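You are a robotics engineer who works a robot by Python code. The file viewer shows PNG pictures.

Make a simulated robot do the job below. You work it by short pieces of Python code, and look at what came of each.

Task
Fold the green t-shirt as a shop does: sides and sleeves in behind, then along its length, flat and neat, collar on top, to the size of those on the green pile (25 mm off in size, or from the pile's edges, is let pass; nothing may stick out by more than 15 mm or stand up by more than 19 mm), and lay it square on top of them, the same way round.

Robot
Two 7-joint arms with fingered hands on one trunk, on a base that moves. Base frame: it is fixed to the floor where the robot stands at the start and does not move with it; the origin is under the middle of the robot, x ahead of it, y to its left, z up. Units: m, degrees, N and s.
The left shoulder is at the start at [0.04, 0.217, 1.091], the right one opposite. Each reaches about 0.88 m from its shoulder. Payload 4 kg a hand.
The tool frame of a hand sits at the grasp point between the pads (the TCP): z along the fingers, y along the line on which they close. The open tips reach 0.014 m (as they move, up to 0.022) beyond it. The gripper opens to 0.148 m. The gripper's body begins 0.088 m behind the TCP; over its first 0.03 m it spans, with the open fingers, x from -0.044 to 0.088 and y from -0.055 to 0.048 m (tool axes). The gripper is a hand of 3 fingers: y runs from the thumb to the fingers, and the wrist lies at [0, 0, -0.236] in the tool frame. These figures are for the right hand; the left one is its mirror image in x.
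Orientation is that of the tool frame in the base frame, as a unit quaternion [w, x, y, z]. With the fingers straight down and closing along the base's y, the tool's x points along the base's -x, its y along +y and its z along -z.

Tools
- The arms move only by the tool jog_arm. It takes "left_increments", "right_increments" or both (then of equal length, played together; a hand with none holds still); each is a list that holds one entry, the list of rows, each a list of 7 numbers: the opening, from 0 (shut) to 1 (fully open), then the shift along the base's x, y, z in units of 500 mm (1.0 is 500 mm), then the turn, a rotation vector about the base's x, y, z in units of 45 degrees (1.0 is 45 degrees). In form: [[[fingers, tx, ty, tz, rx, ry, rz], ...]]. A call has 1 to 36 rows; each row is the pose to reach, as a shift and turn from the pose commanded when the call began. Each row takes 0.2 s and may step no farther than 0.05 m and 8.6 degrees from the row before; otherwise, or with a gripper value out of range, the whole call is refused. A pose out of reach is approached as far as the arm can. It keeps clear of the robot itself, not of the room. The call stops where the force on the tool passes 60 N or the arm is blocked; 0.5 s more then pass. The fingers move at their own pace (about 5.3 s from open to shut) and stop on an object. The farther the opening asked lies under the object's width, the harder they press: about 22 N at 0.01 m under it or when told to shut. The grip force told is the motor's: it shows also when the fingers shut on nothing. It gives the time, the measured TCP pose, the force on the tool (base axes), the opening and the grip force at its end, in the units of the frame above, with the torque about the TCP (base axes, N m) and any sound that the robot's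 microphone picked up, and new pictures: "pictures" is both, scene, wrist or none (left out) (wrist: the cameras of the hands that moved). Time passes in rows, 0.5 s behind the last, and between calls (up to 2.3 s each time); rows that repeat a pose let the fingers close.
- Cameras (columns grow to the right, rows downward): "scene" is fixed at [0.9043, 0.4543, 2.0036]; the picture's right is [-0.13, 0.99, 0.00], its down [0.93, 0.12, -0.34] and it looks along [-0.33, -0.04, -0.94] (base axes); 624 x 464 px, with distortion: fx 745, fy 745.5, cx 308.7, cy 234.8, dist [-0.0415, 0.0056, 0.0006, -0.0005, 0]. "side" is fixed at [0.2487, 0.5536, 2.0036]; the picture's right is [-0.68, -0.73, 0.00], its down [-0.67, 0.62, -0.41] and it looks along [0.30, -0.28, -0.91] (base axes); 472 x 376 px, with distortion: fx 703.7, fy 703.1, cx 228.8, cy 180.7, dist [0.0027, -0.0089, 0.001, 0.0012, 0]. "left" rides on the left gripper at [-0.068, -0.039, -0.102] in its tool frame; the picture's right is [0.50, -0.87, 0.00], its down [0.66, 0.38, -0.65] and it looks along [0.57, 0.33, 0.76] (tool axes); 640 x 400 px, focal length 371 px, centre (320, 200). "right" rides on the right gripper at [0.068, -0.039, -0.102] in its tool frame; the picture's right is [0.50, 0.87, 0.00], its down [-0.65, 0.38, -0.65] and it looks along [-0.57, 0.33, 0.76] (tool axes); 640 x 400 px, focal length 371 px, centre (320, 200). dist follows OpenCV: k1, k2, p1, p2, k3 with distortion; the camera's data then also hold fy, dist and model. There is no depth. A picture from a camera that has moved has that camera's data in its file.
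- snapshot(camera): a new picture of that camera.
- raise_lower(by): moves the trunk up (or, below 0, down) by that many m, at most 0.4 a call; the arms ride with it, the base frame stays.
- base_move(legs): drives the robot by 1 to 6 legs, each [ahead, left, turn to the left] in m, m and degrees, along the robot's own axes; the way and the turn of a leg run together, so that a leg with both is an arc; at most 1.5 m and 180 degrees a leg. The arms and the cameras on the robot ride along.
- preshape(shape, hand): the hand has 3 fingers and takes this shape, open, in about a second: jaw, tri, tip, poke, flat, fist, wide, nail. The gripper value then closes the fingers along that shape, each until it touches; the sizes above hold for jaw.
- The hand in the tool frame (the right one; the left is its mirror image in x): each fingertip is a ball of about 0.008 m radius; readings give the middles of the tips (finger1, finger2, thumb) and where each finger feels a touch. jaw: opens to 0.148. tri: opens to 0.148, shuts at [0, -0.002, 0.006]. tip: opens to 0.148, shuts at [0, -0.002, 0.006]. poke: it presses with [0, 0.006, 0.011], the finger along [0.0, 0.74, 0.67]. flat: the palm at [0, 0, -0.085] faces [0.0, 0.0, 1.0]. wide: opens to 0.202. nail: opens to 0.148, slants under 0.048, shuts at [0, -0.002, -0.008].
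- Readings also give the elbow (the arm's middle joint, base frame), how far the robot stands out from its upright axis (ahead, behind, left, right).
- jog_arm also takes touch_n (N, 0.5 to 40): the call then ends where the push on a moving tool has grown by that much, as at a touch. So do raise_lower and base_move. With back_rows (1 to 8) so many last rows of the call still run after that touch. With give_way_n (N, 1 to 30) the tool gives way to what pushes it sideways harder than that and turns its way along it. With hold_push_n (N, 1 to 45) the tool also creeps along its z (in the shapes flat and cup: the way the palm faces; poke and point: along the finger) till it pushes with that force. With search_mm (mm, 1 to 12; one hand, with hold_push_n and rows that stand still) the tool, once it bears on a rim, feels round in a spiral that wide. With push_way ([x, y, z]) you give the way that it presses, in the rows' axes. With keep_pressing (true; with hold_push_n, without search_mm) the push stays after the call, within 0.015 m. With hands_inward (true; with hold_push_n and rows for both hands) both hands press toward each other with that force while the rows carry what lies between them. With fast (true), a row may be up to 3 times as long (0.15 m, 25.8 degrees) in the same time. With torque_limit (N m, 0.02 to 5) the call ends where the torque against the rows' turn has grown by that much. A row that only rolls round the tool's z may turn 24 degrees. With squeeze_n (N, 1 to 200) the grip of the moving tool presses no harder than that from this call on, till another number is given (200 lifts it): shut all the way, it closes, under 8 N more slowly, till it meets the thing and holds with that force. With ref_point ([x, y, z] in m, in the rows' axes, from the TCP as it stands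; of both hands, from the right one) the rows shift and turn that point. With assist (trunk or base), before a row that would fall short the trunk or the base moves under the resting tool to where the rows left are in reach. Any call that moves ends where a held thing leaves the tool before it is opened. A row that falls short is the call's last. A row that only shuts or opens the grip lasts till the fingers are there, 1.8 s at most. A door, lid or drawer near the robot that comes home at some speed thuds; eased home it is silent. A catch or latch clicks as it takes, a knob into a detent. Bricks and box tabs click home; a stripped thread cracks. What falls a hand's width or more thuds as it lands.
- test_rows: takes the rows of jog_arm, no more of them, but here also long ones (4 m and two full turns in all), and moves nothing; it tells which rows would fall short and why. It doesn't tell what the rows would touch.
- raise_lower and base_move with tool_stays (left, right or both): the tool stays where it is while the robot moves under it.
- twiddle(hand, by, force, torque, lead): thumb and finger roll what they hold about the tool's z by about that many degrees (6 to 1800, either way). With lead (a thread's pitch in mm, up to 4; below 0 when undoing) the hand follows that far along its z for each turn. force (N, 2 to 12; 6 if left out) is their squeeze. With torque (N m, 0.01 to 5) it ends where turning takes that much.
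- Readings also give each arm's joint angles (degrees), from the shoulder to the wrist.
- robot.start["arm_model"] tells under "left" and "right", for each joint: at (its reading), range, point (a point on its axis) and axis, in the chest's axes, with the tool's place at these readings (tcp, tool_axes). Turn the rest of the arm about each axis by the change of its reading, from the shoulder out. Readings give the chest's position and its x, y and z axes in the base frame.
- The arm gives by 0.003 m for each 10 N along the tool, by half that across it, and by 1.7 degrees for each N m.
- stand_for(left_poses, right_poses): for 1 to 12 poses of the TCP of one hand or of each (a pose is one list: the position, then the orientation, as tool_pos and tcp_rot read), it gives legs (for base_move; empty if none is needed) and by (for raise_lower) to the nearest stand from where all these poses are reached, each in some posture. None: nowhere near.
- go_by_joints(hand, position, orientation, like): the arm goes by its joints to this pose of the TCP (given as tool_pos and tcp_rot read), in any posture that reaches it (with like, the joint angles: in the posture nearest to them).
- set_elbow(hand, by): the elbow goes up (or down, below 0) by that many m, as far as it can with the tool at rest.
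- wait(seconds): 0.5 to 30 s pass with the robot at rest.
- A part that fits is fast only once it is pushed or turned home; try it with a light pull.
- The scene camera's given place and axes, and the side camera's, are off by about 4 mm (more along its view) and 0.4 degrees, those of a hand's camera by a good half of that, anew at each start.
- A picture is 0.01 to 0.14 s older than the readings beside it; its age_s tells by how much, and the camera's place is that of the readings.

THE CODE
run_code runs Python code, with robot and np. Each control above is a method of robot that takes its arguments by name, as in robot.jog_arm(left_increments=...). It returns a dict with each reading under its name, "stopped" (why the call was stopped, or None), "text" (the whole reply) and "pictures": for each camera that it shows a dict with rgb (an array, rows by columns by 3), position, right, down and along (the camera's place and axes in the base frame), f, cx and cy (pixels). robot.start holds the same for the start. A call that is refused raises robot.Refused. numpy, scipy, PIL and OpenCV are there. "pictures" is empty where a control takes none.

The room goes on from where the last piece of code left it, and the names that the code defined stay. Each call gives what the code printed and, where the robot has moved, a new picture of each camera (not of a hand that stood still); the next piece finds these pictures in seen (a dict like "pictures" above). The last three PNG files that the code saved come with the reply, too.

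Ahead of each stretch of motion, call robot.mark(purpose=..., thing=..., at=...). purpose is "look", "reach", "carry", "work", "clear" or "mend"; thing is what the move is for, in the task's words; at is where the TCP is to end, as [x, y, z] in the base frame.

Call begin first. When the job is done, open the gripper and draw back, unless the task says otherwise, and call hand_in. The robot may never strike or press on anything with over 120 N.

Request:
begin()

```text
The code runs in /workdir/runs/start0.
t: 0.0
left_tool_pos: [0.2992, 0.4616, 1.0549]
left_tcp_rot: [-0.001, -0.001, 1.0, 0.0]
left_force: [0.0, 0.0, 0.0]
left_wrist_torque: [0.0, 0.0, 0.0]
left_gripper_width: 0.1478
left_finger_force: 0.1
left_shape: jaw
left_fingertips: [[-0.0715, 0.0411, 0.0056], [0.0714, 0.0414, 0.0057], [-0.0004, -0.0823, 0.0057]]
left_joint angles: [101.6, -2.6, 60.2, 114.4, 7.3, 145.6, 92.3]
left_elbow: [0.395, 0.226, 1.179]
right_tool_pos: [0.3766, 0.0726, 1.0823]
right_tcp_rot: [-0.001, 0.001, 1.0, 0.0]
right_force: [0.0, 0.0, 0.0]
right_wrist_torque: [0.0, 0.0, 0.0]
right_gripper_width: 0.1478
right_finger_force: 0.1
right_shape: jaw
right_fingertips: [[0.0705, 0.0416, 0.0056], [-0.071, 0.041, 0.0061], [-0.0002, -0.0815, 0.0066]]
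right_joint angles: [114.0, 1.7, -75.9, 91.7, -111.5, 129.0, 139.5]
right_elbow: [0.371, -0.198, 1.246]
trunk travel left (down, up): [-0.261, 0.245]
robot x, y, heading: [-0.0034, 0.0022, 0.1]
stands out: [0.47, 0.28, 0.52, 0.28]
chest position: [0.0048, 0.0014, 1.0899]
chest axes: [[1.0, 0.0, -0.0044], [0.0, 1.0, -0.0013], [0.0044, 0.0013, 1.0]]
at 0 s; pictures: scene, right, left, side
```

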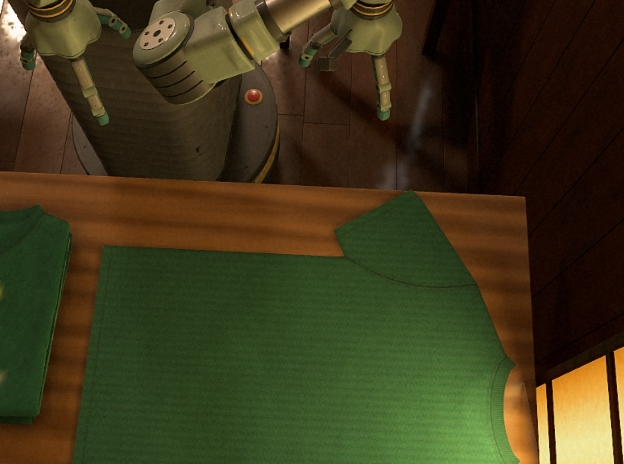

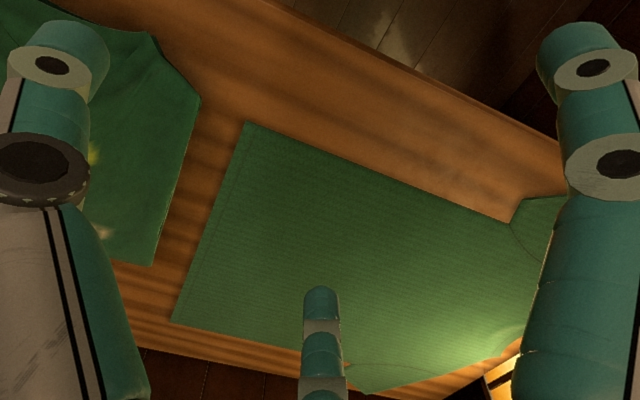

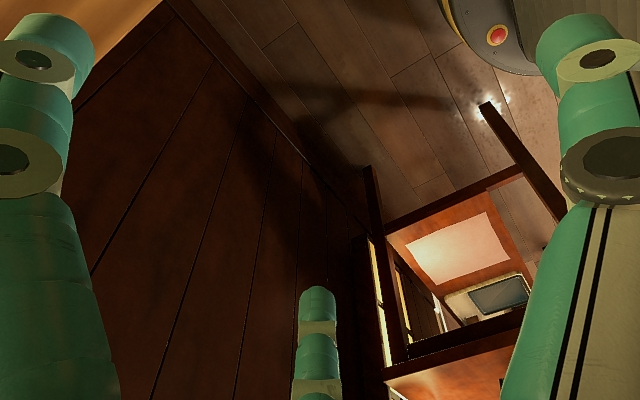

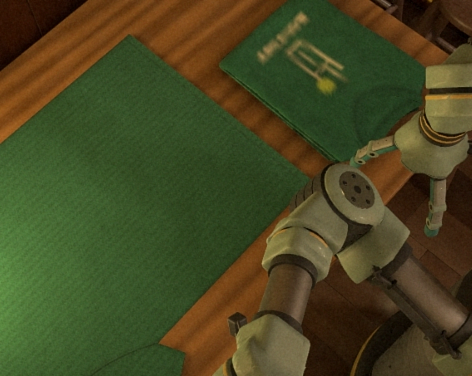

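```python
import numpy as np, cv2, json
from PIL import Image
S=robot.start
for k,v in S.items():
    if k not in('pictures','text'): print(k, v)
for c,p in S['pictures'].items():
    print(c,{k:v for k,v in p.items() if k!='rgb'})
def save(p,name,s=2,gam=0.7,box=None):
    im=p['rgb'] if isinstance(p,dict) else p
    if box: im=im[box[1]:box[3],box[0]:box[2]]
    im=(255*(im/255.)**gam).astype(np.uint8)
    Image.fromarray(cv2.resize(im,None,fx=s,fy=s,interpolation=cv2.INTER_CUBIC)).save(name)
save(S['pictures']['scene'],'scene.png');save(S['pictures']['side'],'side.png',3);save(S['pictures']['right'],'right.png')
```

```text
stopped None
t 0.0
left_tool_pos [0.2992, 0.4616, 1.0549]
left_tcp_rot [-0.001, -0.001, 1.0, 0.0]
left_force [0.0, 0.0, 0.0]
left_wrist_torque [0.0, 0.0, 0.0]
left_gripper_width 0.1478
left_finger_force 0.1
left_shape jaw
left_fingertips [[-0.0715, 0.0411, 0.0056], [0.0714, 0.0414, 0.0057], [-0.0004, -0.0823, 0.0057]]
left_joint angles [101.6, -2.6, 60.2, 114.4, 7.3, 145.6, 92.3]
left_elbow [0.395, 0.226, 1.179]
right_tool_pos [0.3766, 0.0726, 1.0823]
right_tcp_rot [-0.001, 0.001, 1.0, 0.0]
right_force [0.0, 0.0, 0.0]
right_wrist_torque [0.0, 0.0, 0.0]
right_gripper_width 0.1478
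right_finger_force 0.1
right_shape jaw
right_fingertips [[0.0705, 0.0416, 0.0056], [-0.071, 0.041, 0.0061], [-0.0002, -0.0815, 0.0066]]
right_joint angles [114.0, 1.7, -75.9, 91.7, -111.5, 129.0, 139.5]
right_elbow [0.371, -0.198, 1.246]
trunk travel left (down, up) [-0.261, 0.245]
robot x, y, heading [-0.0034, 0.0022, 0.1]
stands out [0.47, 0.28, 0.52, 0.28]
chest position [0.0048, 0.0014, 1.0899]
chest axes [[1.0, 0.0, -0.0044], [0.0, 1.0, -0.0013], [0.0044, 0.0013, 1.0]]
arm_model {'left': {'at': [101.65, -2.61, 60.16, 114.35, 7.29, 145.6, 92.25], 'range': [[-66.0, 170.0], [-23.0, 147.0], [-147.0, 147.0], [2.0, 144.0], [-164.0, 164.0], [-164.0, 164.0], [-172.0, 172.0]], 'point': [[0.0352, 0.145, 0.0012], [0.0352, 0.2152, 0.0013], [0.1423, 0.2102, 0.0238], [0.3903, 0.2245, 0.0914], [0.3753, 0.3058, 0.1358], [0.2881, 0.4583, 0.2051], [0.2885, 0.4585, 0.1501]], 'axis': [[0.0, -1.0, -0.0013], [-0.2062, -0.0012, 0.9785], [-0.9775, 0.0458, -0.2059], [-0.201, -0.4981, 0.8435], [0.4613, -0.8077, -0.3671], [-0.0369, -0.8665, 0.4978], [-0.0075, -0.0025, 1.0]], 'slides': [False, False, False, False, False, False, False], 'tcp': [0.2899, 0.4589, -0.0305], 'tool_axes': [[-1.0, -0.001, -0.0075], [-0.001, 1.0, 0.0025], [0.0075, 0.0025, -1.0]]}, 'right': {'at': [113.98, 1.71, -75.86, 91.69, -111.52, 129.05, 139.52], 'range': [[-66.0, 170.0], [-23.0, 147.0], [-147.0, 147.0], [2.0, 144.0], [-164.0, 164.0], [-164.0, 164.0], [-172.0, 172.0]], 'point': [[0.0352, -0.1478, 0.0008], [0.0352, -0.2179, 0.0007], [0.1351, -0.2213, 0.0457], [0.3659, -0.1999, 0.1576], [0.3843, -0.1138, 0.19], [0.3653, 0.0693, 0.2323], [0.3657, 0.0695, 0.1773]], 'axis': [[0.0, -1.0, -0.0013], [0.4104, 0.0011, -0.9119], [0.9115, -0.0304, 0.4102], [-0.4046, -0.2452, 0.881], [-0.1007, 0.9695, 0.2236], [-0.654, 0.5643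, -0.5039], [0.0076, 0.0023, -1.0]], 'slides': [False, False, False, False, False, False, False], 'tcp': [0.367, 0.0699, -0.0034], 'tool_axes': [[-1.0, 0.0016, -0.0076], [0.0015, 1.0, 0.0023], [0.0076, 0.0023, -1.0]]}}
scene {'position': array([0.9043, 0.4543, 2.0036]), 'right': array([-0.1309,  0.9914,  0.    ]), 'down': array([ 0.934 ,  0.1234, -0.3353]), 'along': array([-0.3324, -0.0439, -0.9421]), 'f': 745.0, 'cx': 308.7, 'cy': 234.8, 'fy': 745.5, 'dist': array([-0.0415,  0.0056,  0.0006, -0.0005,  0.    ]), 'model': 'radial', 'age_s': 0.045}
right {'position': array([0.3082, 0.0341, 1.184 ]), 'right': array([-4.988e-01,  8.667e-01,  6.000e-04]), 'down': array([0.6567, 0.3774, 0.653 ]), 'along': array([ 0.5657,  0.3261, -0.7574]), 'f': 370.7, 'cx': 320.0, 'cy': 200.0, 'age_s': 0.027}
left {'position': array([0.3666, 0.4232, 1.1577]), 'right': array([-4.989e-01, -8.666e-01,  4.000e-04]), 'down': array([-0.6549,  0.3773,  0.6549]), 'along': array([-0.5677,  0.3264, -0.7558]), 'f': 370.7, 'cx': 320.0, 'cy': 200.0, 'age_s': 0.041}
side {'position': array([0.2487, 0.5536, 2.0036]), 'right': array([-0.6801, -0.7331,  0.    ]), 'down': array([-0.6699,  0.6214, -0.4064]), 'along': array([ 0.298 , -0.2764, -0.9137]), 'f': 703.7, 'cx': 228.8, 'cy': 180.7, 'fy': 703.1, 'dist': array([ 0.0027, -0.0089,  0.001 ,  0.0012,  0.    ]), 'model': 'radial', 'age_s': 0.046}
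at 0 s; pictures: scene.png, side.png, right.png
```

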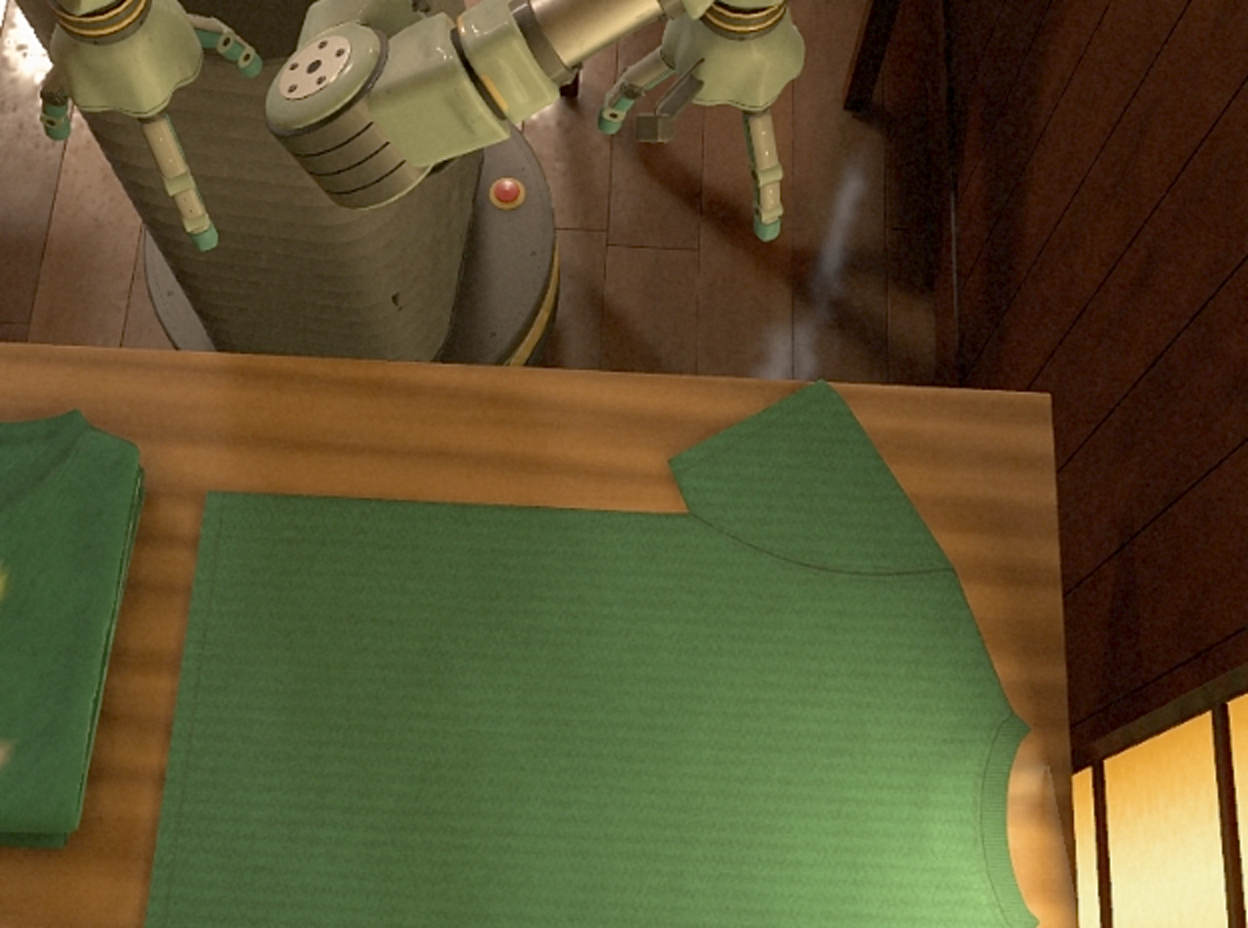

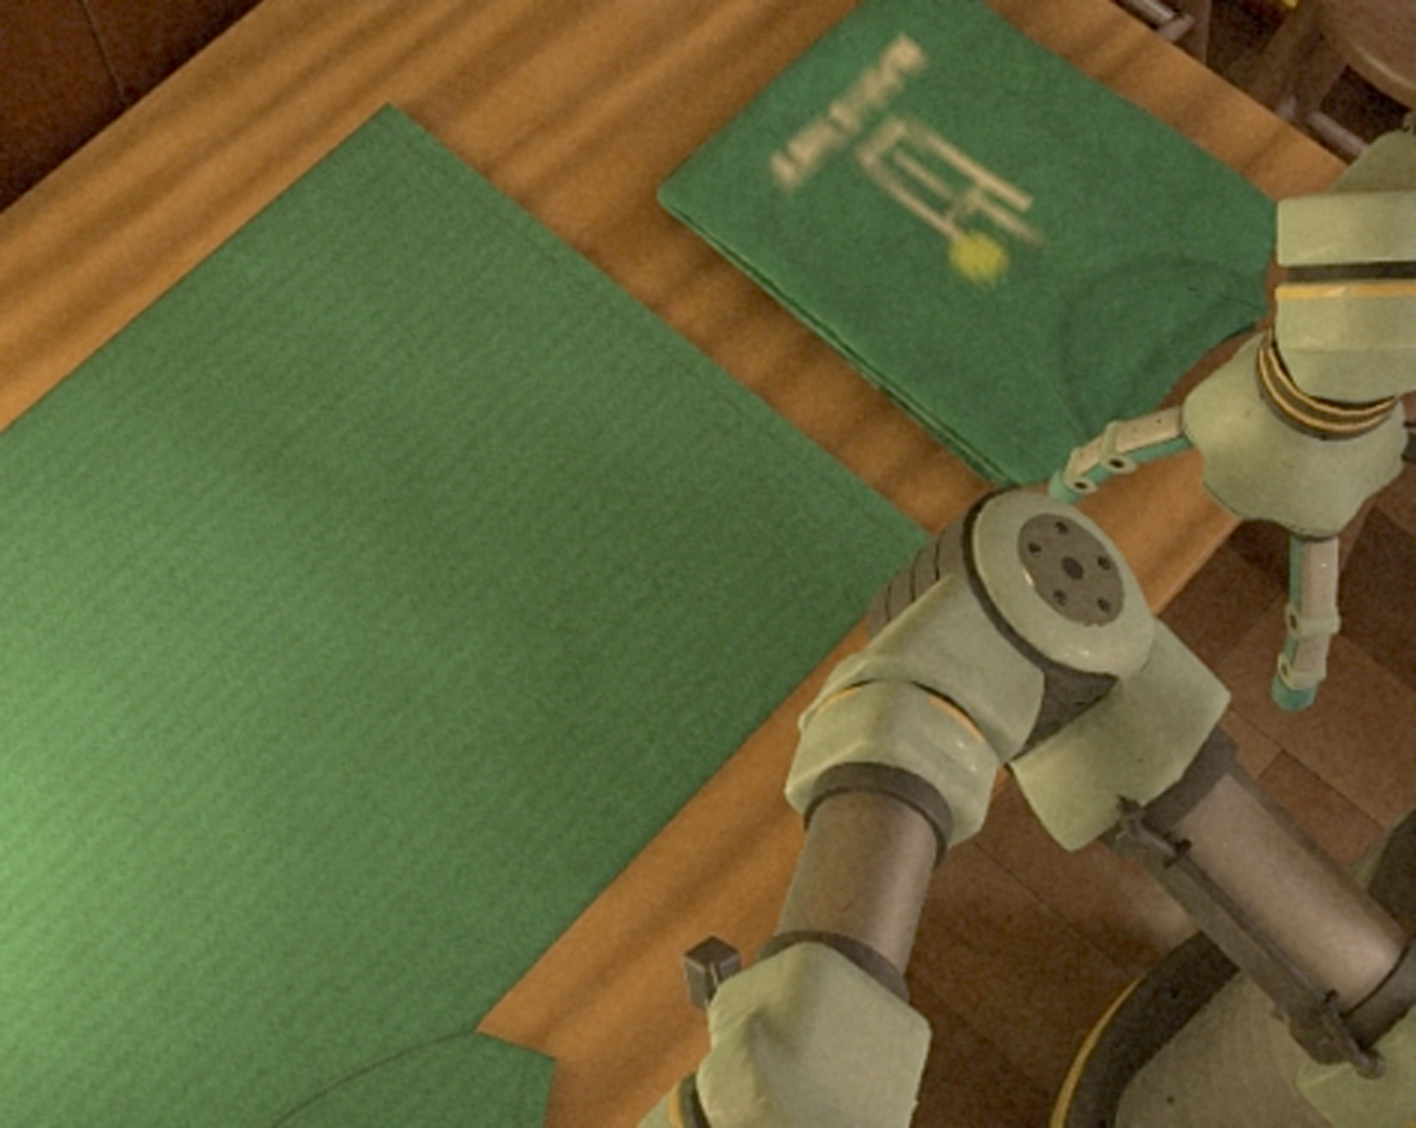

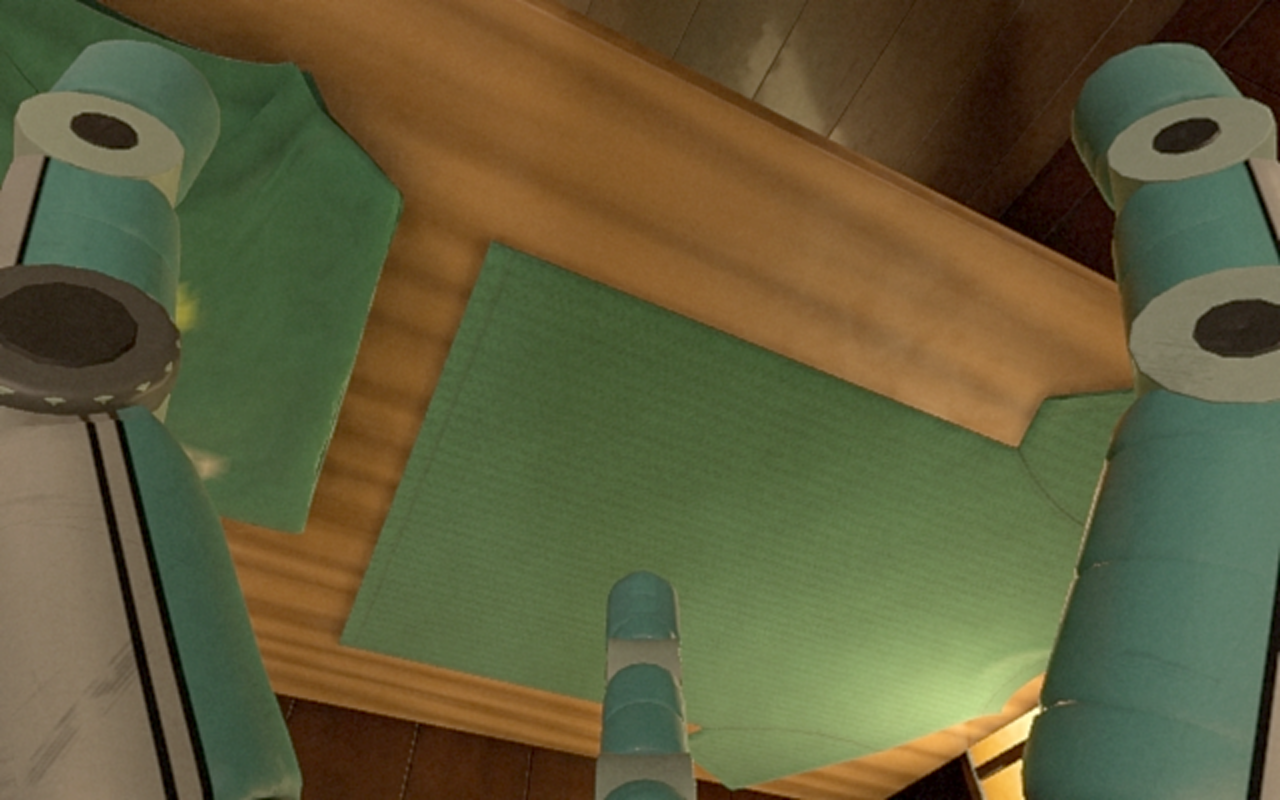

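```python
def ray(p,u,v):
    fy=p.get('fy',p['f'])
    K=np.array([[p['f'],0,p['cx']],[0,fy,p['cy']],[0,0,1.]])
    d=np.array(p.get('dist',np.zeros(5)),float)
    x,y=cv2.undistortPoints(np.array([[[u,v]]],float),K,d)[0,0]
    r=x*np.array(p['right'])+y*np.array(p['down'])+np.array(p['along'])
    return np.array(p['position']),r/np.linalg.norm(r)
def proj(p,P):
    P=np.atleast_2d(P)-p['position']
    X=np.stack([P@p['right'],P@p['down'],P@p['along']],1)
    x=X[:,0]/X[:,2];y=X[:,1]/X[:,2]
    k1,k2,p1,p2,k3=p.get('dist',np.zeros(5))
    r2=x*x+y*y;f=1+k1*r2+k2*r2**2+k3*r2**3
    xd=x*f+2*p1*x*y+p2*(r2+2*x*x);yd=y*f+p1*(r2+2*y*y)+2*p2*x*y
    out=np.stack([xd*p['f']+p['cx'],yd*p.get('fy',p['f'])+p['cy']],1)
    out[(X[:,2]<=0.01)|(r2>2)]=-1e4
    return out
def onz(p,u,v,z):
    o,r=ray(p,u,v);return o+r*(z-o[2])/r[2]
def tri(obs):
    A=np.zeros((3,3));b=np.zeros(3);R=[]
    for p,u,v in obs:
        o,r=ray(p,u,v);M=np.eye(3)-np.outer(r,r);A+=M;b+=M@o;R.append((o,M))
    X=np.linalg.solve(A,b)
    return X,[round(float(np.linalg.norm(M@(X-o))),4) for o,M in R]
P0=S['pictures']
def o(c,u,v,s): return (P0[c],(u+.5)/s-.5,(v+.5)/s-.5)
np.set_printoptions(precision=4,suppress=True,linewidth=160)
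print('hem near',tri([o('scene',206,492,2),o('right',492,241,2)]))
print('armpit',tri([o('scene',689,513,2),o('side',476,1031,3),o('right',1018,447,2)]))
print('armpit',tri([o('scene',689,513,2),o('side',476,1031,3)]))
print('slv',tri([o('scene',668,461,2),o('side',556,1057,3),o('right',1044,397,2)]))
print('hem far',tri([o('side',388,102,3),o('right',340,643,2)]))
print('pile',tri([o('scene',78,830,2),o('side',659,192,3),o('right',304,532,2)]))
print('pile sh',tri([o('scene',138,447,2),o('right',401,192,2)]))
print('pile col',tri([o('scene',78,410,2),o('right',294,63,2)]))
```

```text
hem near (array([0.5404, 0.0576, 0.7939]), [0.0085, 0.0085])
armpit (array([0.5046, 0.473 , 0.7851]), [0.0097, 0.0089, 0.0012])
armpit (array([0.5044, 0.4724, 0.7791]), [0.0092, 0.0092])
slv (array([0.461 , 0.4492, 0.7866]), [0.0095, 0.0089, 0.0011])
hem far (array([1.0385, 0.1071, 0.7797]), [0.0001, 0.0001])
pile (array([0.837 , 0.0285, 0.8138]), [0.0102, 0.0045, 0.006])
pile sh (array([0.5189, 0.0028, 0.8256]), [0.0091, 0.0091])
pile col (array([ 0.4886, -0.0634,  0.8102]), [0.0087, 0.0087])
at 0 s; pictures: none, as the robot has not moved
```

```python
def top(p,z,x0=0.3,x1=1.25,y0=-0.4,y1=0.9,res=0.001,gam=0.7,grid=True):
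    # picture: up = +x, left = +y  (as the robot sees)
    xs=np.arange(x1,x0,-res);ys=np.arange(y1,y0,-res)
    Y,X=np.meshgrid(ys,xs)
    uv=proj(p,np.stack([X.ravel(),Y.ravel(),np.full(X.size,z)],1)).astype(np.float32)
    im=cv2.remap(p['rgb'],uv[:,0].reshape(X.shape),uv[:,1].reshape(X.shape),cv2.INTER_CUBIC)
    im=(255*(im/255.)**gam).astype(np.uint8).copy()
    if grid:
        for x in np.arange(np.ceil(x0*10)/10,x1,0.1):
            r=int(round((x1-x)/res));im[r:r+1,::4]=255;cv2.putText(im,'%.1f'%x,(2,r-2),0,0.45,(255,255,0),1)
        for y in np.arange(np.ceil(y0*10)/10,y1,0.1):
            c=int(round((y1-y)/res));im[::4,c:c+1]=255;cv2.putText(im,'%.1f'%y,(c+2,12),0,0.45,(255,255,0),1)
    return im
for c in('scene','side','right'):
    Image.fromarray(top(P0[c],0.783)).save('top_%s.png'%c)
```

```text
at 0 s; pictures: top_scene.png, top_side.png, top_right.png
```

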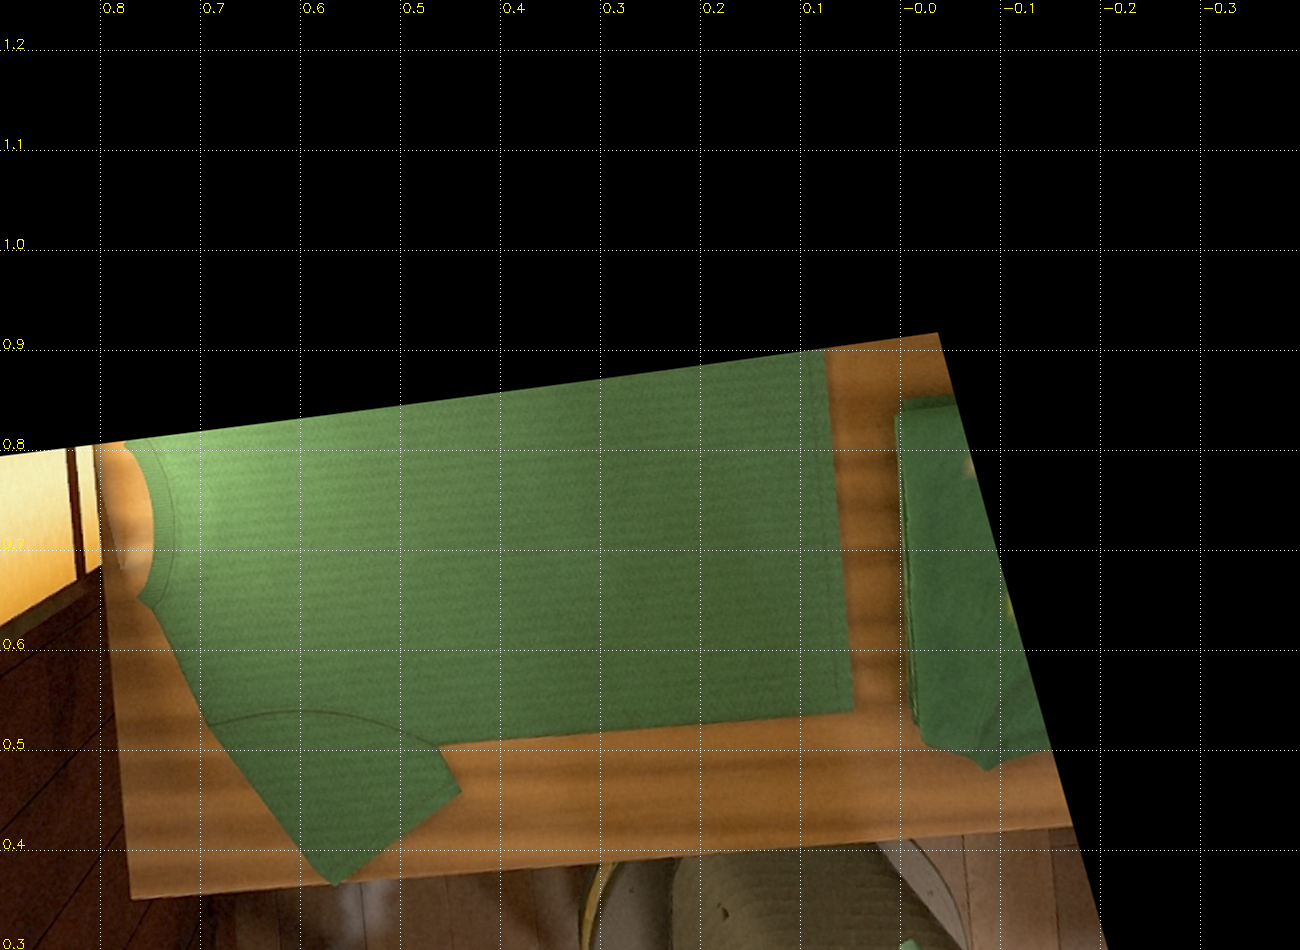

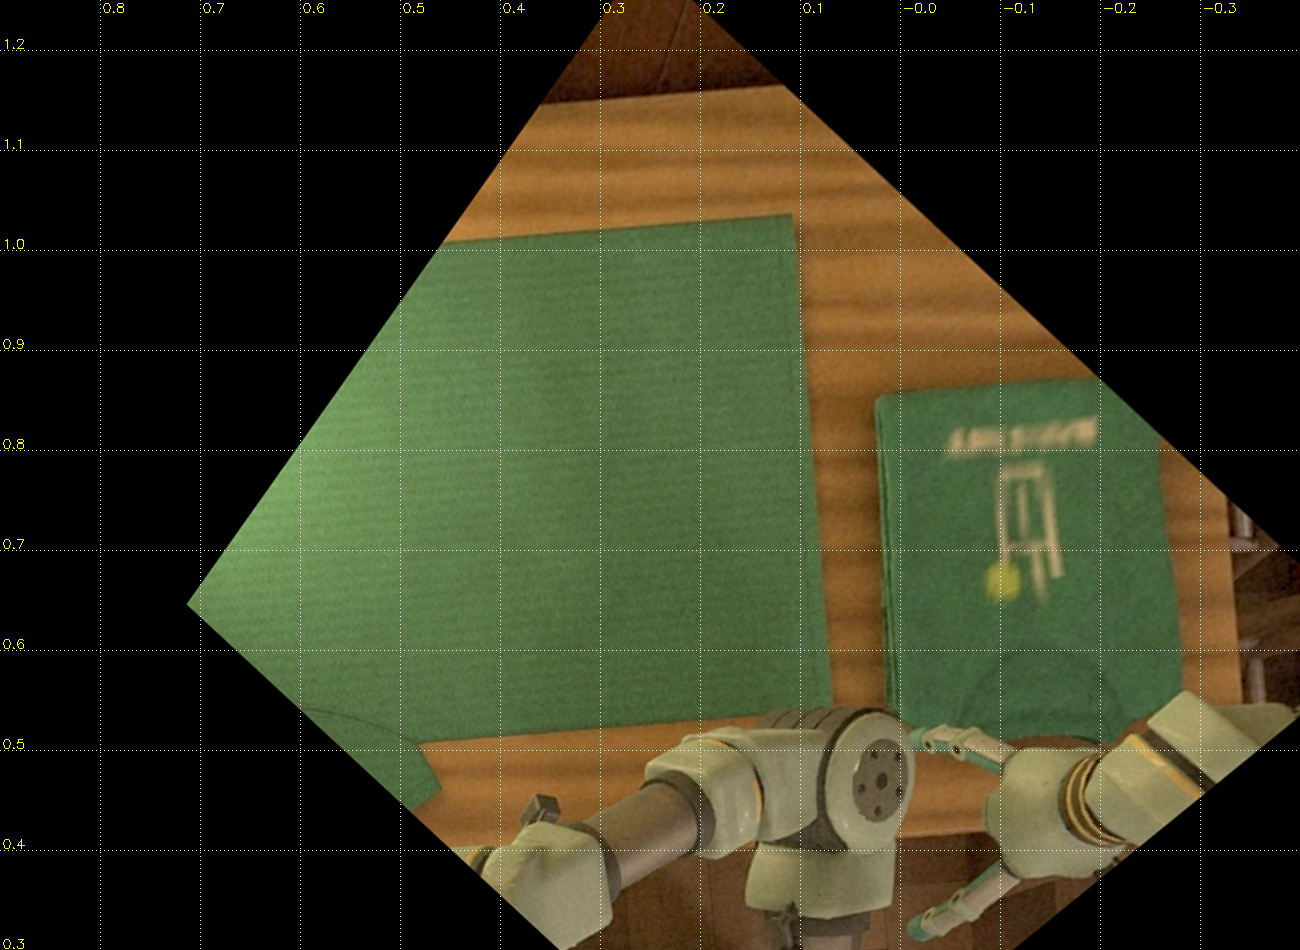

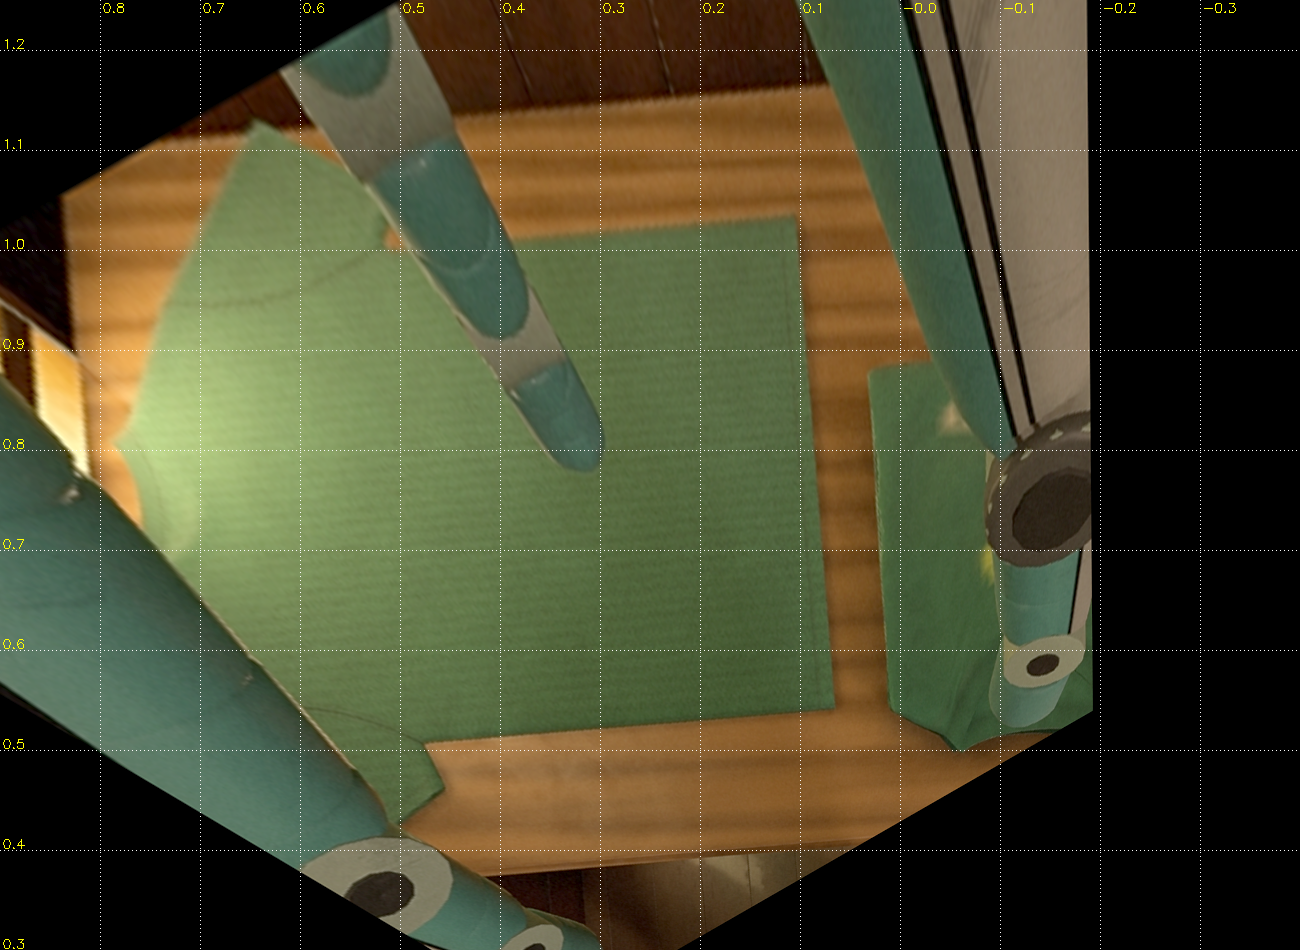

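```python
from scipy.spatial.transform import Rotation as Rot
def Rq(q): return Rot.from_quat([q[1],q[2],q[3],q[0]])
def qR(R):
    q=R.as_quat();return [float(q[3]),float(q[0]),float(q[1]),float(q[2])]
def tips(r,h): return np.array(r[h+'_tool_pos'])+Rq(r[h+'_tcp_rot']).apply(np.array(r[h+'_fingertips']))
def crop(p,box,s,pts=None,gam=0.7):
    im=p['rgb'][box[1]:box[3],box[0]:box[2]]
    im=cv2.resize((255*(im/255.)**gam).astype(np.uint8),None,fx=s,fy=s,interpolation=cv2.INTER_CUBIC)
    if pts is not None:
        for u,v in proj(p,pts):
            cv2.drawMarker(im,(int((u-box[0]+.5)*s-.5),int((v-box[1]+.5)*s-.5)),(255,0,0),cv2.MARKER_CROSS,10,1)
    return im
T=np.vstack([tips(S,'left'),tips(S,'right')]);print(T)
Image.fromarray(crop(P0['scene'],(0,0,420,200),4,T)).save('a.png')
Image.fromarray(crop(P0['side'],(300,0,472,260),5,T)).save('b.png')
print(proj(P0['scene'],T),proj(P0['side'],T))
for uv in[(470,190),(472,60),(478,120)]: print('wall foot',onz(P0['scene'],*uv,0))
for uv in[(275,20),(180,15),(165,0),(215,45),(300,110),(360,170)]: print('left cam floor',onz(P0['left'],*uv,0))
save(P0['left'],'left.png',2,0.5)
```

```text
[[ 0.3706  0.5028  1.0492]
 [ 0.2277  0.5029  1.0493]
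 [ 0.2998  0.3793  1.0492]
 [ 0.3062  0.1143  1.0768]
 [ 0.4477  0.1135  1.0761]
 [ 0.3766 -0.0089  1.0757]]
[[390.3423 115.3831]
 [399.0836  32.3266]
 [311.9005  63.7052]
 [132.2319  37.0855]
 [110.2866 122.3978]
 [ 38.9506  69.6462]] [[193.9921 390.2678]
 [270.1809 477.181 ]
 [298.9358 365.3455]
 [431.1405 227.317 ]
 [357.0791 160.3137]
 [448.9206 141.4895]]
wall foot [-0.0022  0.8104  0.    ]
wall foot [-0.4453  0.7919  0.    ]
wall foot [-0.2359  0.8215  0.    ]
left cam floor [0.1627 0.691  0.    ]
left cam floor [0.3105 0.9208 0.    ]
left cam floor [0.3606 0.9296 0.    ]
left cam floor [0.1951 0.8888 0.    ]
left cam floor [-0.1165  0.7795  0.    ]
left cam floor [-0.4472  0.7129  0.    ]
at 0 s; pictures: a.png, b.png, left.png
```

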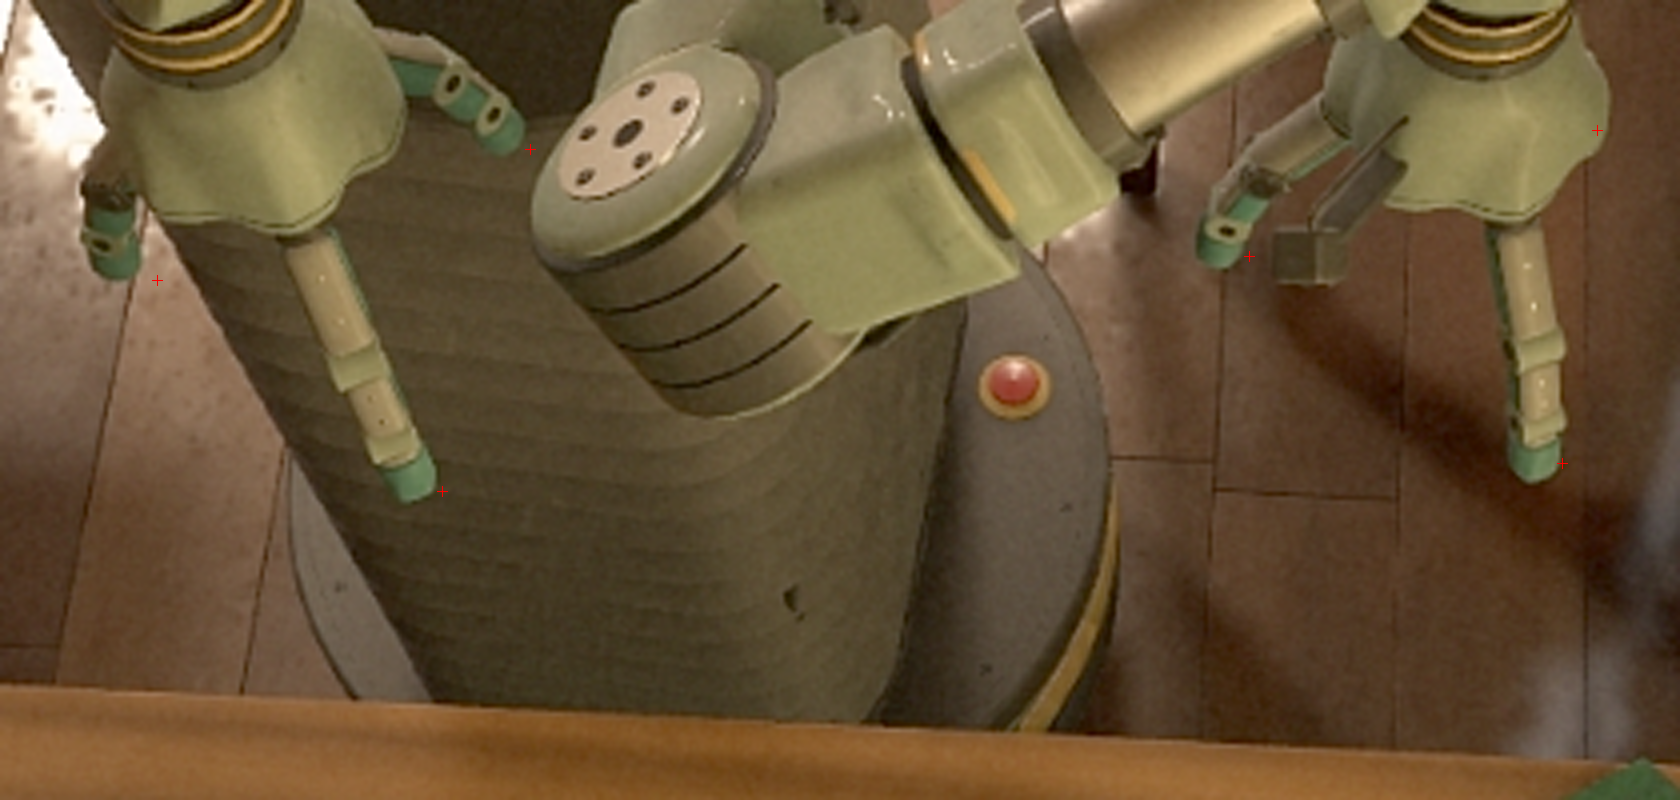

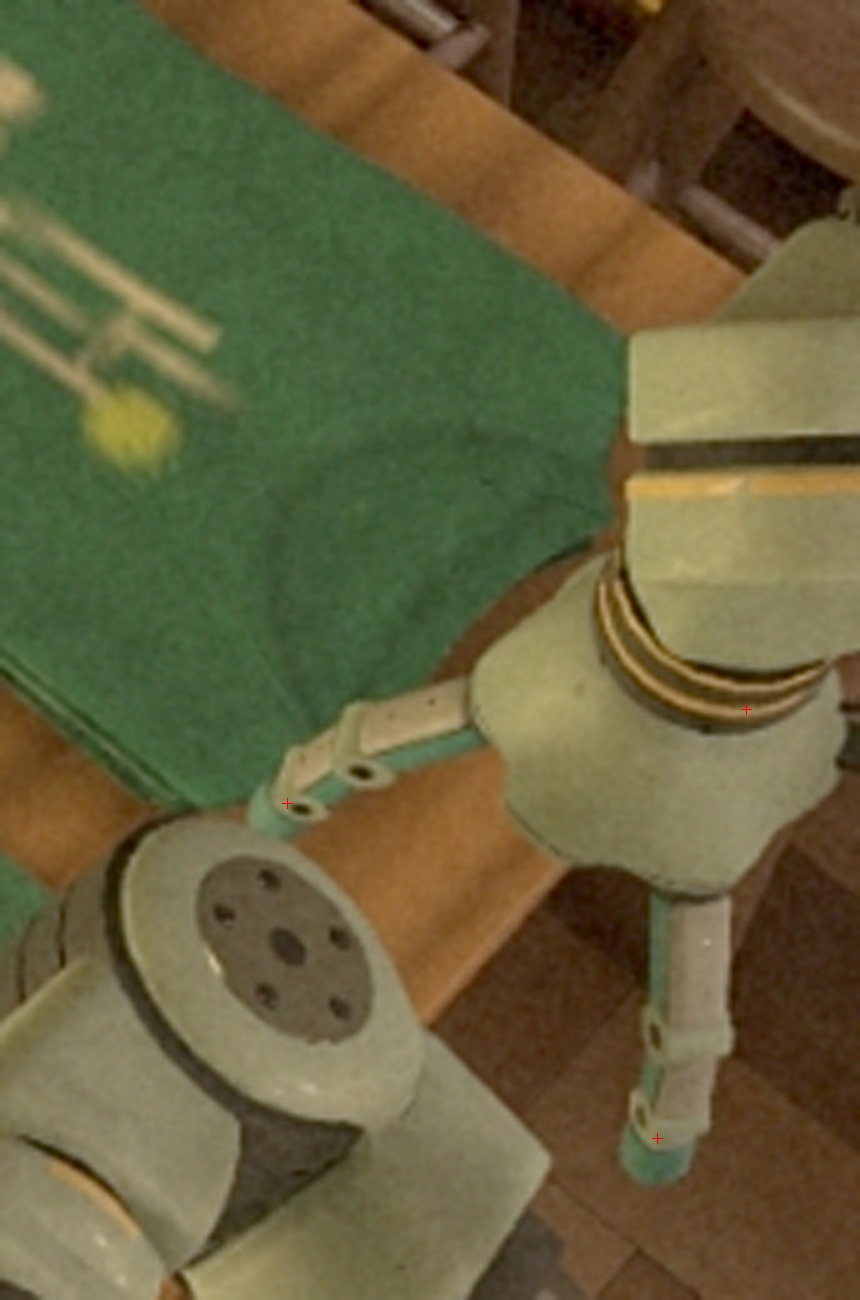

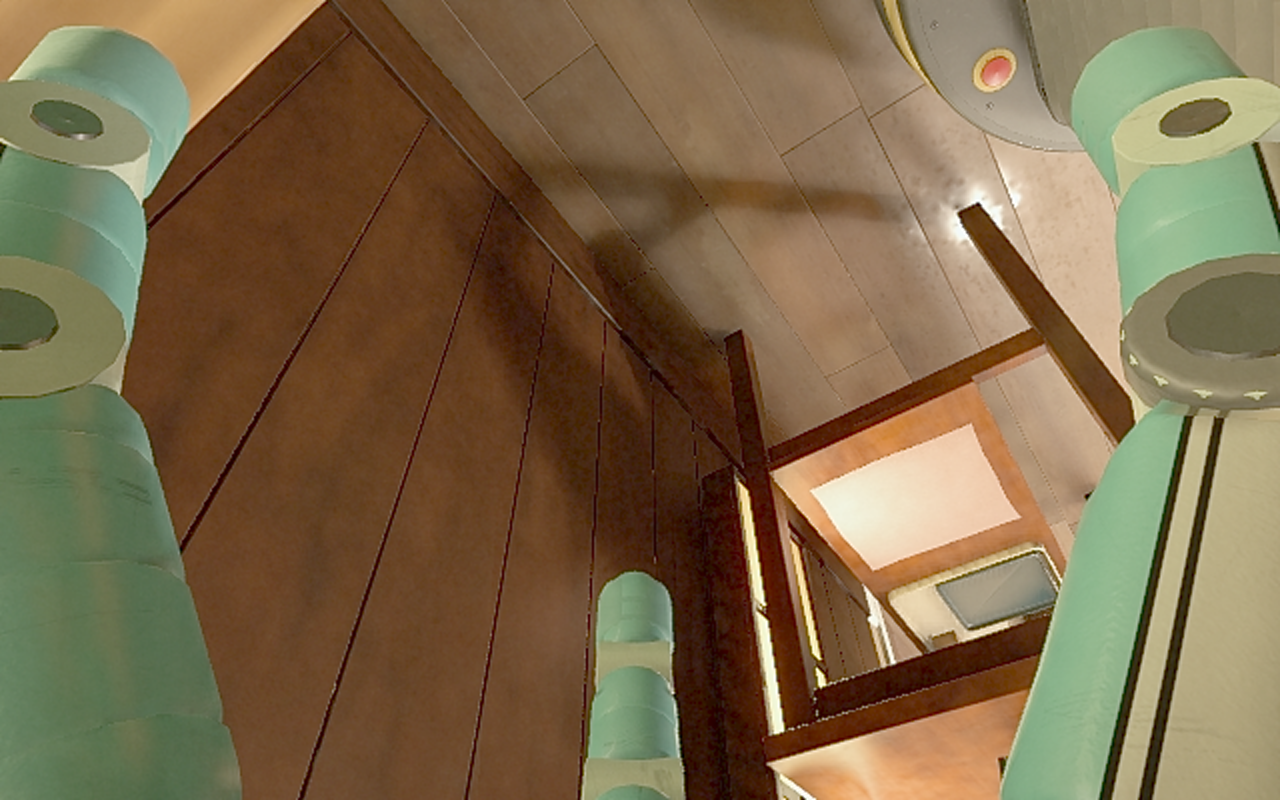

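```python
from scipy.optimize import least_squares
def corr(p,c):
    q=dict(p);R=Rot.from_rotvec(c[3:]).as_matrix()
    q['position']=np.array(p['position'])+c[:3]
    for k in('right','down','along'): q[k]=R@np.array(p[k])
    return q
def corrh(p,c):  # correction in the camera's own axes
    B=np.stack([p['right'],p['down'],p['along']],1)
    return corr(p,np.r_[B@c[:3],B@c[3:]])
px=lambda u,v,s,b=(0,0):((u+.5)/s-.5+b[0],(v+.5)/s-.5+b[1])
known=[('scene',T[0],px(1533,460,4)),('scene',T[2],px(1220,248,4)),('scene',T[3],px(502,135,4)),('scene',T[4],px(412,480,4)),('scene',T[5],px(115,261,4)),
       ('side',T[3],px(656,1152,5,(300,0))),('side',T[4],px(274,815,5,(300,0)))]
tab={'hemN':[('scene',px(206,492,2)),('right',px(492,241,2))],
 'pitN':[('scene',px(689,513,2)),('side',px(476,1031,3)),('right',px(1018,447,2))],
 'slvN':[('scene',px(668,461,2)),('side',px(556,1057,3)),('right',px(1044,397,2))],
 'hemF':[('side',px(388,102,3)),('right',px(340,643,2))]}
names=list(tab)
def unpack(x): return {'scene':x[:6],'side':x[6:12],'right':x[12:18]},x[18],x[19:].reshape(-1,2)
def res(x):
    C,z,XY=unpack(x);cam={c:corrh(P0[c],C[c]) for c in C};r=[]
    for c,X,uv in known: r+=list((proj(cam[c],X)[0]-uv)/1.5)
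    for n,xy in zip(names,XY):
        for c,uv in tab[n]: r+=list((proj(cam[c],np.r_[xy,z])[0]-uv)/0.6)
    for c,k in(('scene',1),('side',1),('right',.6)):
        r+=list(C[c][:3]/(np.array([.004,.004,.006])*k))+list(C[c][3:]/(np.radians(.4)*k))
    return np.array(r)
x0=np.r_[np.zeros(18),0.783,np.array([onz(P0[tab[n][0][0]],*tab[n][0][1],0.783)[:2] for n in names]).ravel()]
sol=least_squares(res,x0);CAL,ZT,XY=unpack(sol.x)
print(CAL,ZT,dict(zip(names,XY)),sol.cost,np.sqrt(np.diag(np.linalg.inv(sol.jac.T@sol.jac)))[18:])
def cam(P,c): return corrh(P[c],CAL[c]) if c in CAL else P[c]
sc=cam(P0,'scene');sd=cam(P0,'side');rc=cam(P0,'right')
print('table corner',onz(sc,*px(1051,394,2),ZT),'front',onz(sc,*px(0,343,2),ZT),'left',onz(sc,*px(1074,900,2),ZT))
for uv in[(382,0),(500,130),(600,240)]: print('skirting foot',onz(P0['left'],*px(*uv,2),0))
for uv in[(965,228),(735,335)]: print('shelf leg',onz(P0['left'],*px(*uv,2),0))
for uv in[(935,380),(937,200)]: print('scene skirting foot',onz(sc,*px(*uv,2),0))
save(P0['scene'],'a.png',4,0.45,(400,0,624,464))
```

```text
{'scene': array([ 0.001 , -0.0001,  0.0037, -0.0023,  0.0099, -0.0042]), 'side': array([ 0.0006, -0.0011,  0.0015,  0.0017,  0.0018, -0.0016]), 'right': array([-0.0013,  0.0002, -0.0039, -0.0004, -0.0008, -0.0008])} 0.784032042790239 {'hemN': array([0.5428, 0.0632]), 'pitN': array([0.5054, 0.4769]), 'slvN': array([0.4616, 0.4533]), 'hemF': array([1.0363, 0.1043])} 5.632430005383141 [0.0033 0.0015 0.0017 0.0017 0.0016 0.0017 0.0016 0.0036 0.0026]
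table corner [0.352  0.7832 0.784 ] front [ 0.4304 -0.1522  0.784 ] left [0.7844 0.8177 0.784 ]
skirting foot [0.3249 0.8663 0.    ]
skirting foot [0.094 0.834 0.   ]
skirting foot [-0.1476  0.7999  0.    ]
shelf leg [-0.4414  0.2438  0.    ]
shelf leg [-0.4494  0.683   0.    ]
scene skirting foot [-0.0017  0.8243  0.    ]
scene skirting foot [-0.3013  0.8098  0.    ]
at 0 s; pictures: a.png
```

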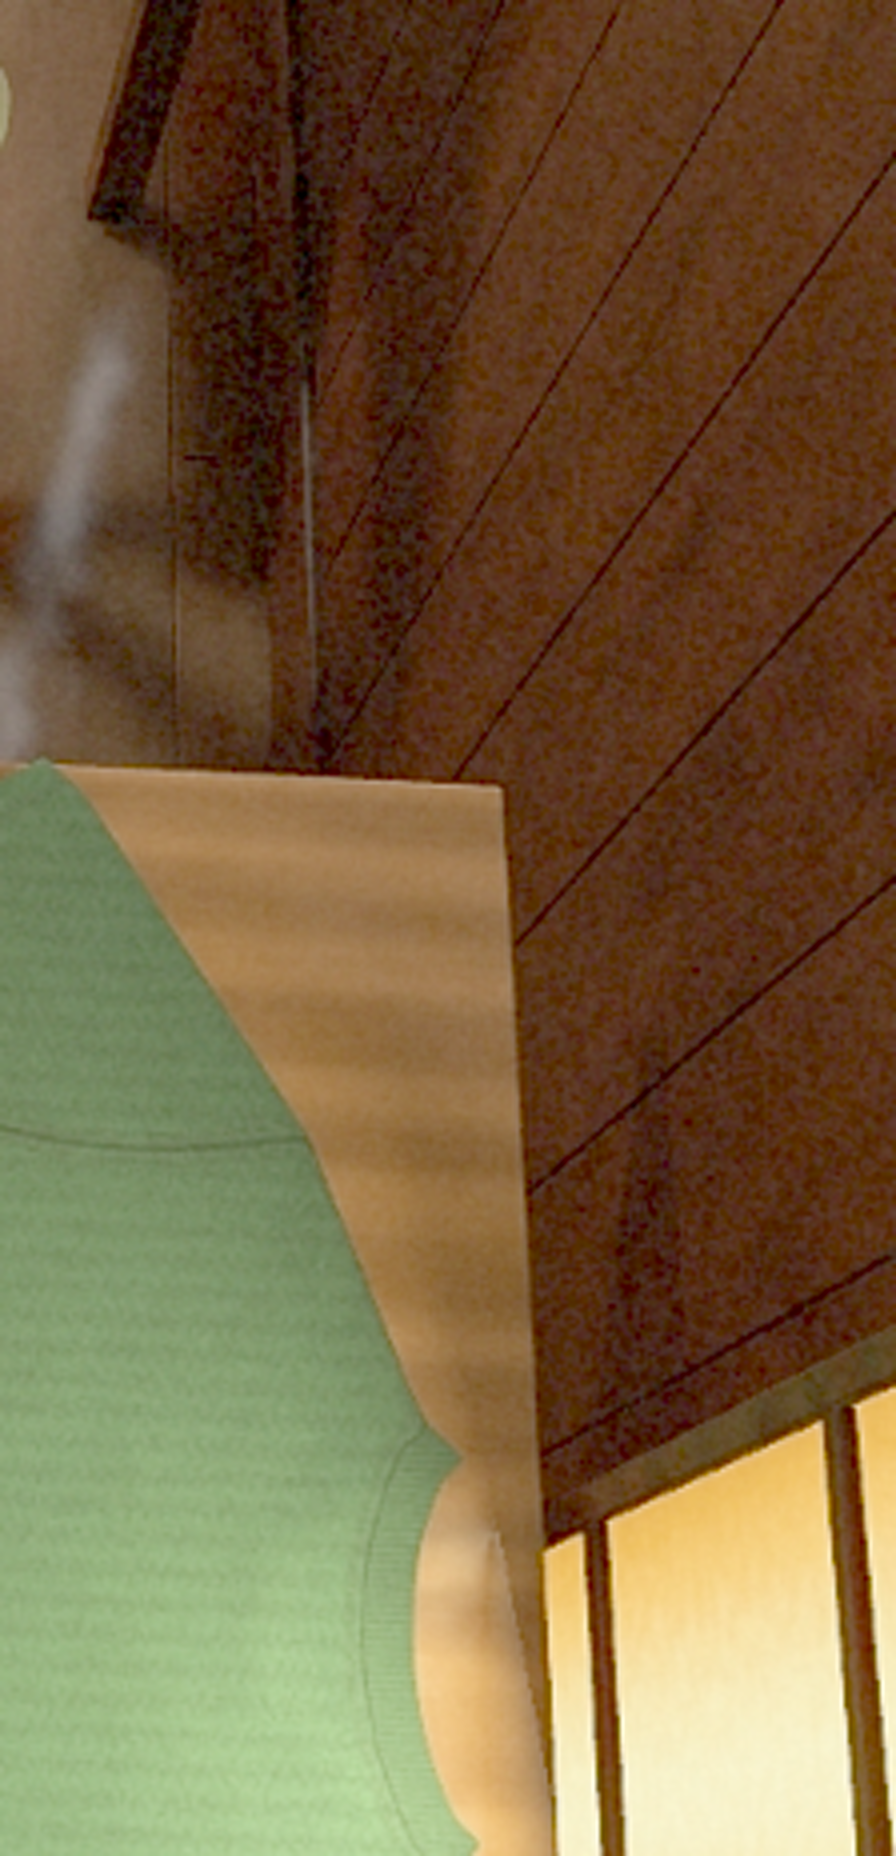

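```python
TH=np.radians(4.85);RW=Rot.from_euler('z',TH)
def W(u,v,z): return RW.apply([u,v,z])
def toW(P): return RW.inv().apply(P)
def topw(p,z,u0=0.35,u1=1.2,v0=-0.4,v1=0.8,res=0.001,gam=0.7,grid=0.05):
    us=u1-res*np.arange(int(round((u1-u0)/res)));vs=v1-res*np.arange(int(round((v1-v0)/res)))
    V,U=np.meshgrid(vs,us)
    uv=proj(p,RW.apply(np.stack([U.ravel(),V.ravel(),np.full(U.size,z)],1))).astype(np.float32)
    im=cv2.remap(p['rgb'],uv[:,0].reshape(U.shape),uv[:,1].reshape(U.shape),cv2.INTER_CUBIC)
    im=(255*(im/255.)**gam).astype(np.uint8).copy()
    if grid:
        for x in np.arange(np.ceil(u0/grid)*grid,u1,grid):
            r=int(round((u1-x)/res));im[r:r+1,::6]=255;cv2.putText(im,'%.2f'%x,(2,r-2),0,0.4,(255,255,0),1)
        for y in np.arange(np.ceil(v0/grid)*grid,v1,grid):
            c=int(round((v1-y)/res));im[::6,c:c+1]=255;cv2.putText(im,'%.2f'%y,(c+2,12),0,0.4,(255,255,0),1)
    return im
def oc(c,u,v,s): return (cam(P0,c),*px(u,v,s))
for n,ob in{'far corner':[oc('scene',78,830,2),oc('side',659,192,3),oc('right',304,532,2)],'shoulder':[oc('scene',138,447,2),oc('right',401,192,2)],'neck':[oc('scene',78,410,2),oc('right',294,63,2)]}.items():
    X,e=tri(ob);print(n,toW(X),e)
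for n,(c,u,v,s) in dict(hemN=('scene',206,492,2),pitN=('scene',689,513,2),slvN=('scene',668,461,2),tipN=('scene',822,379,2),shN=('scene',955,569,2),neckN=('scene',1030,729,2),neckF=('scene',1039,923,2),backneck=('scene',1008,830,2),hemF=('side',388,102,3),tipF=('right',733,789,2),pitF=('right',700,729,2),tcorner=('scene',1051,394,2),tfront=('scene',0,343,2)).items():
    print(n,toW(onz(cam(P0,c),*px(u,v,s),ZT)))
a=[topw(cam(P0,c),0.812,0.44,0.90,-0.38,0.05,0.0007) for c in('scene','side','right')]
Image.fromarray(np.hstack(a)).save('a.png')
Image.fromarray(topw(sc,ZT,0.35,0.95,-0.2,0.85,0.0008)).save('b.png')
```

```text
far corner [ 0.8373 -0.0395  0.8134] [0.0026, 0.0027, 0.0005]
shoulder [ 0.5197 -0.0367  0.8166] [0.0005, 0.0005]
neck [ 0.4831 -0.1008  0.8013] [0.0007, 0.0007]
hemN [0.5463 0.0166 0.784 ]
pitN [0.5441 0.4325 0.784 ]
slvN [0.4977 0.4128 0.784 ]
tipN [0.4135 0.5466 0.784 ]
shN [0.5826 0.6602 0.784 ]
neckN [0.7161 0.7187 0.784 ]
neckF [0.8695 0.7197 0.784 ]
backneck [0.7984 0.6975 0.784 ]
hemF [1.0416 0.0161 0.784 ]
tipF [1.1812 0.5476 0.784 ]
pitF [1.051  0.4293 0.784 ]
tcorner [0.417  0.7506 0.784 ]
tfront [ 0.416 -0.188  0.784]
at 0 s; pictures: a.png, b.png
```

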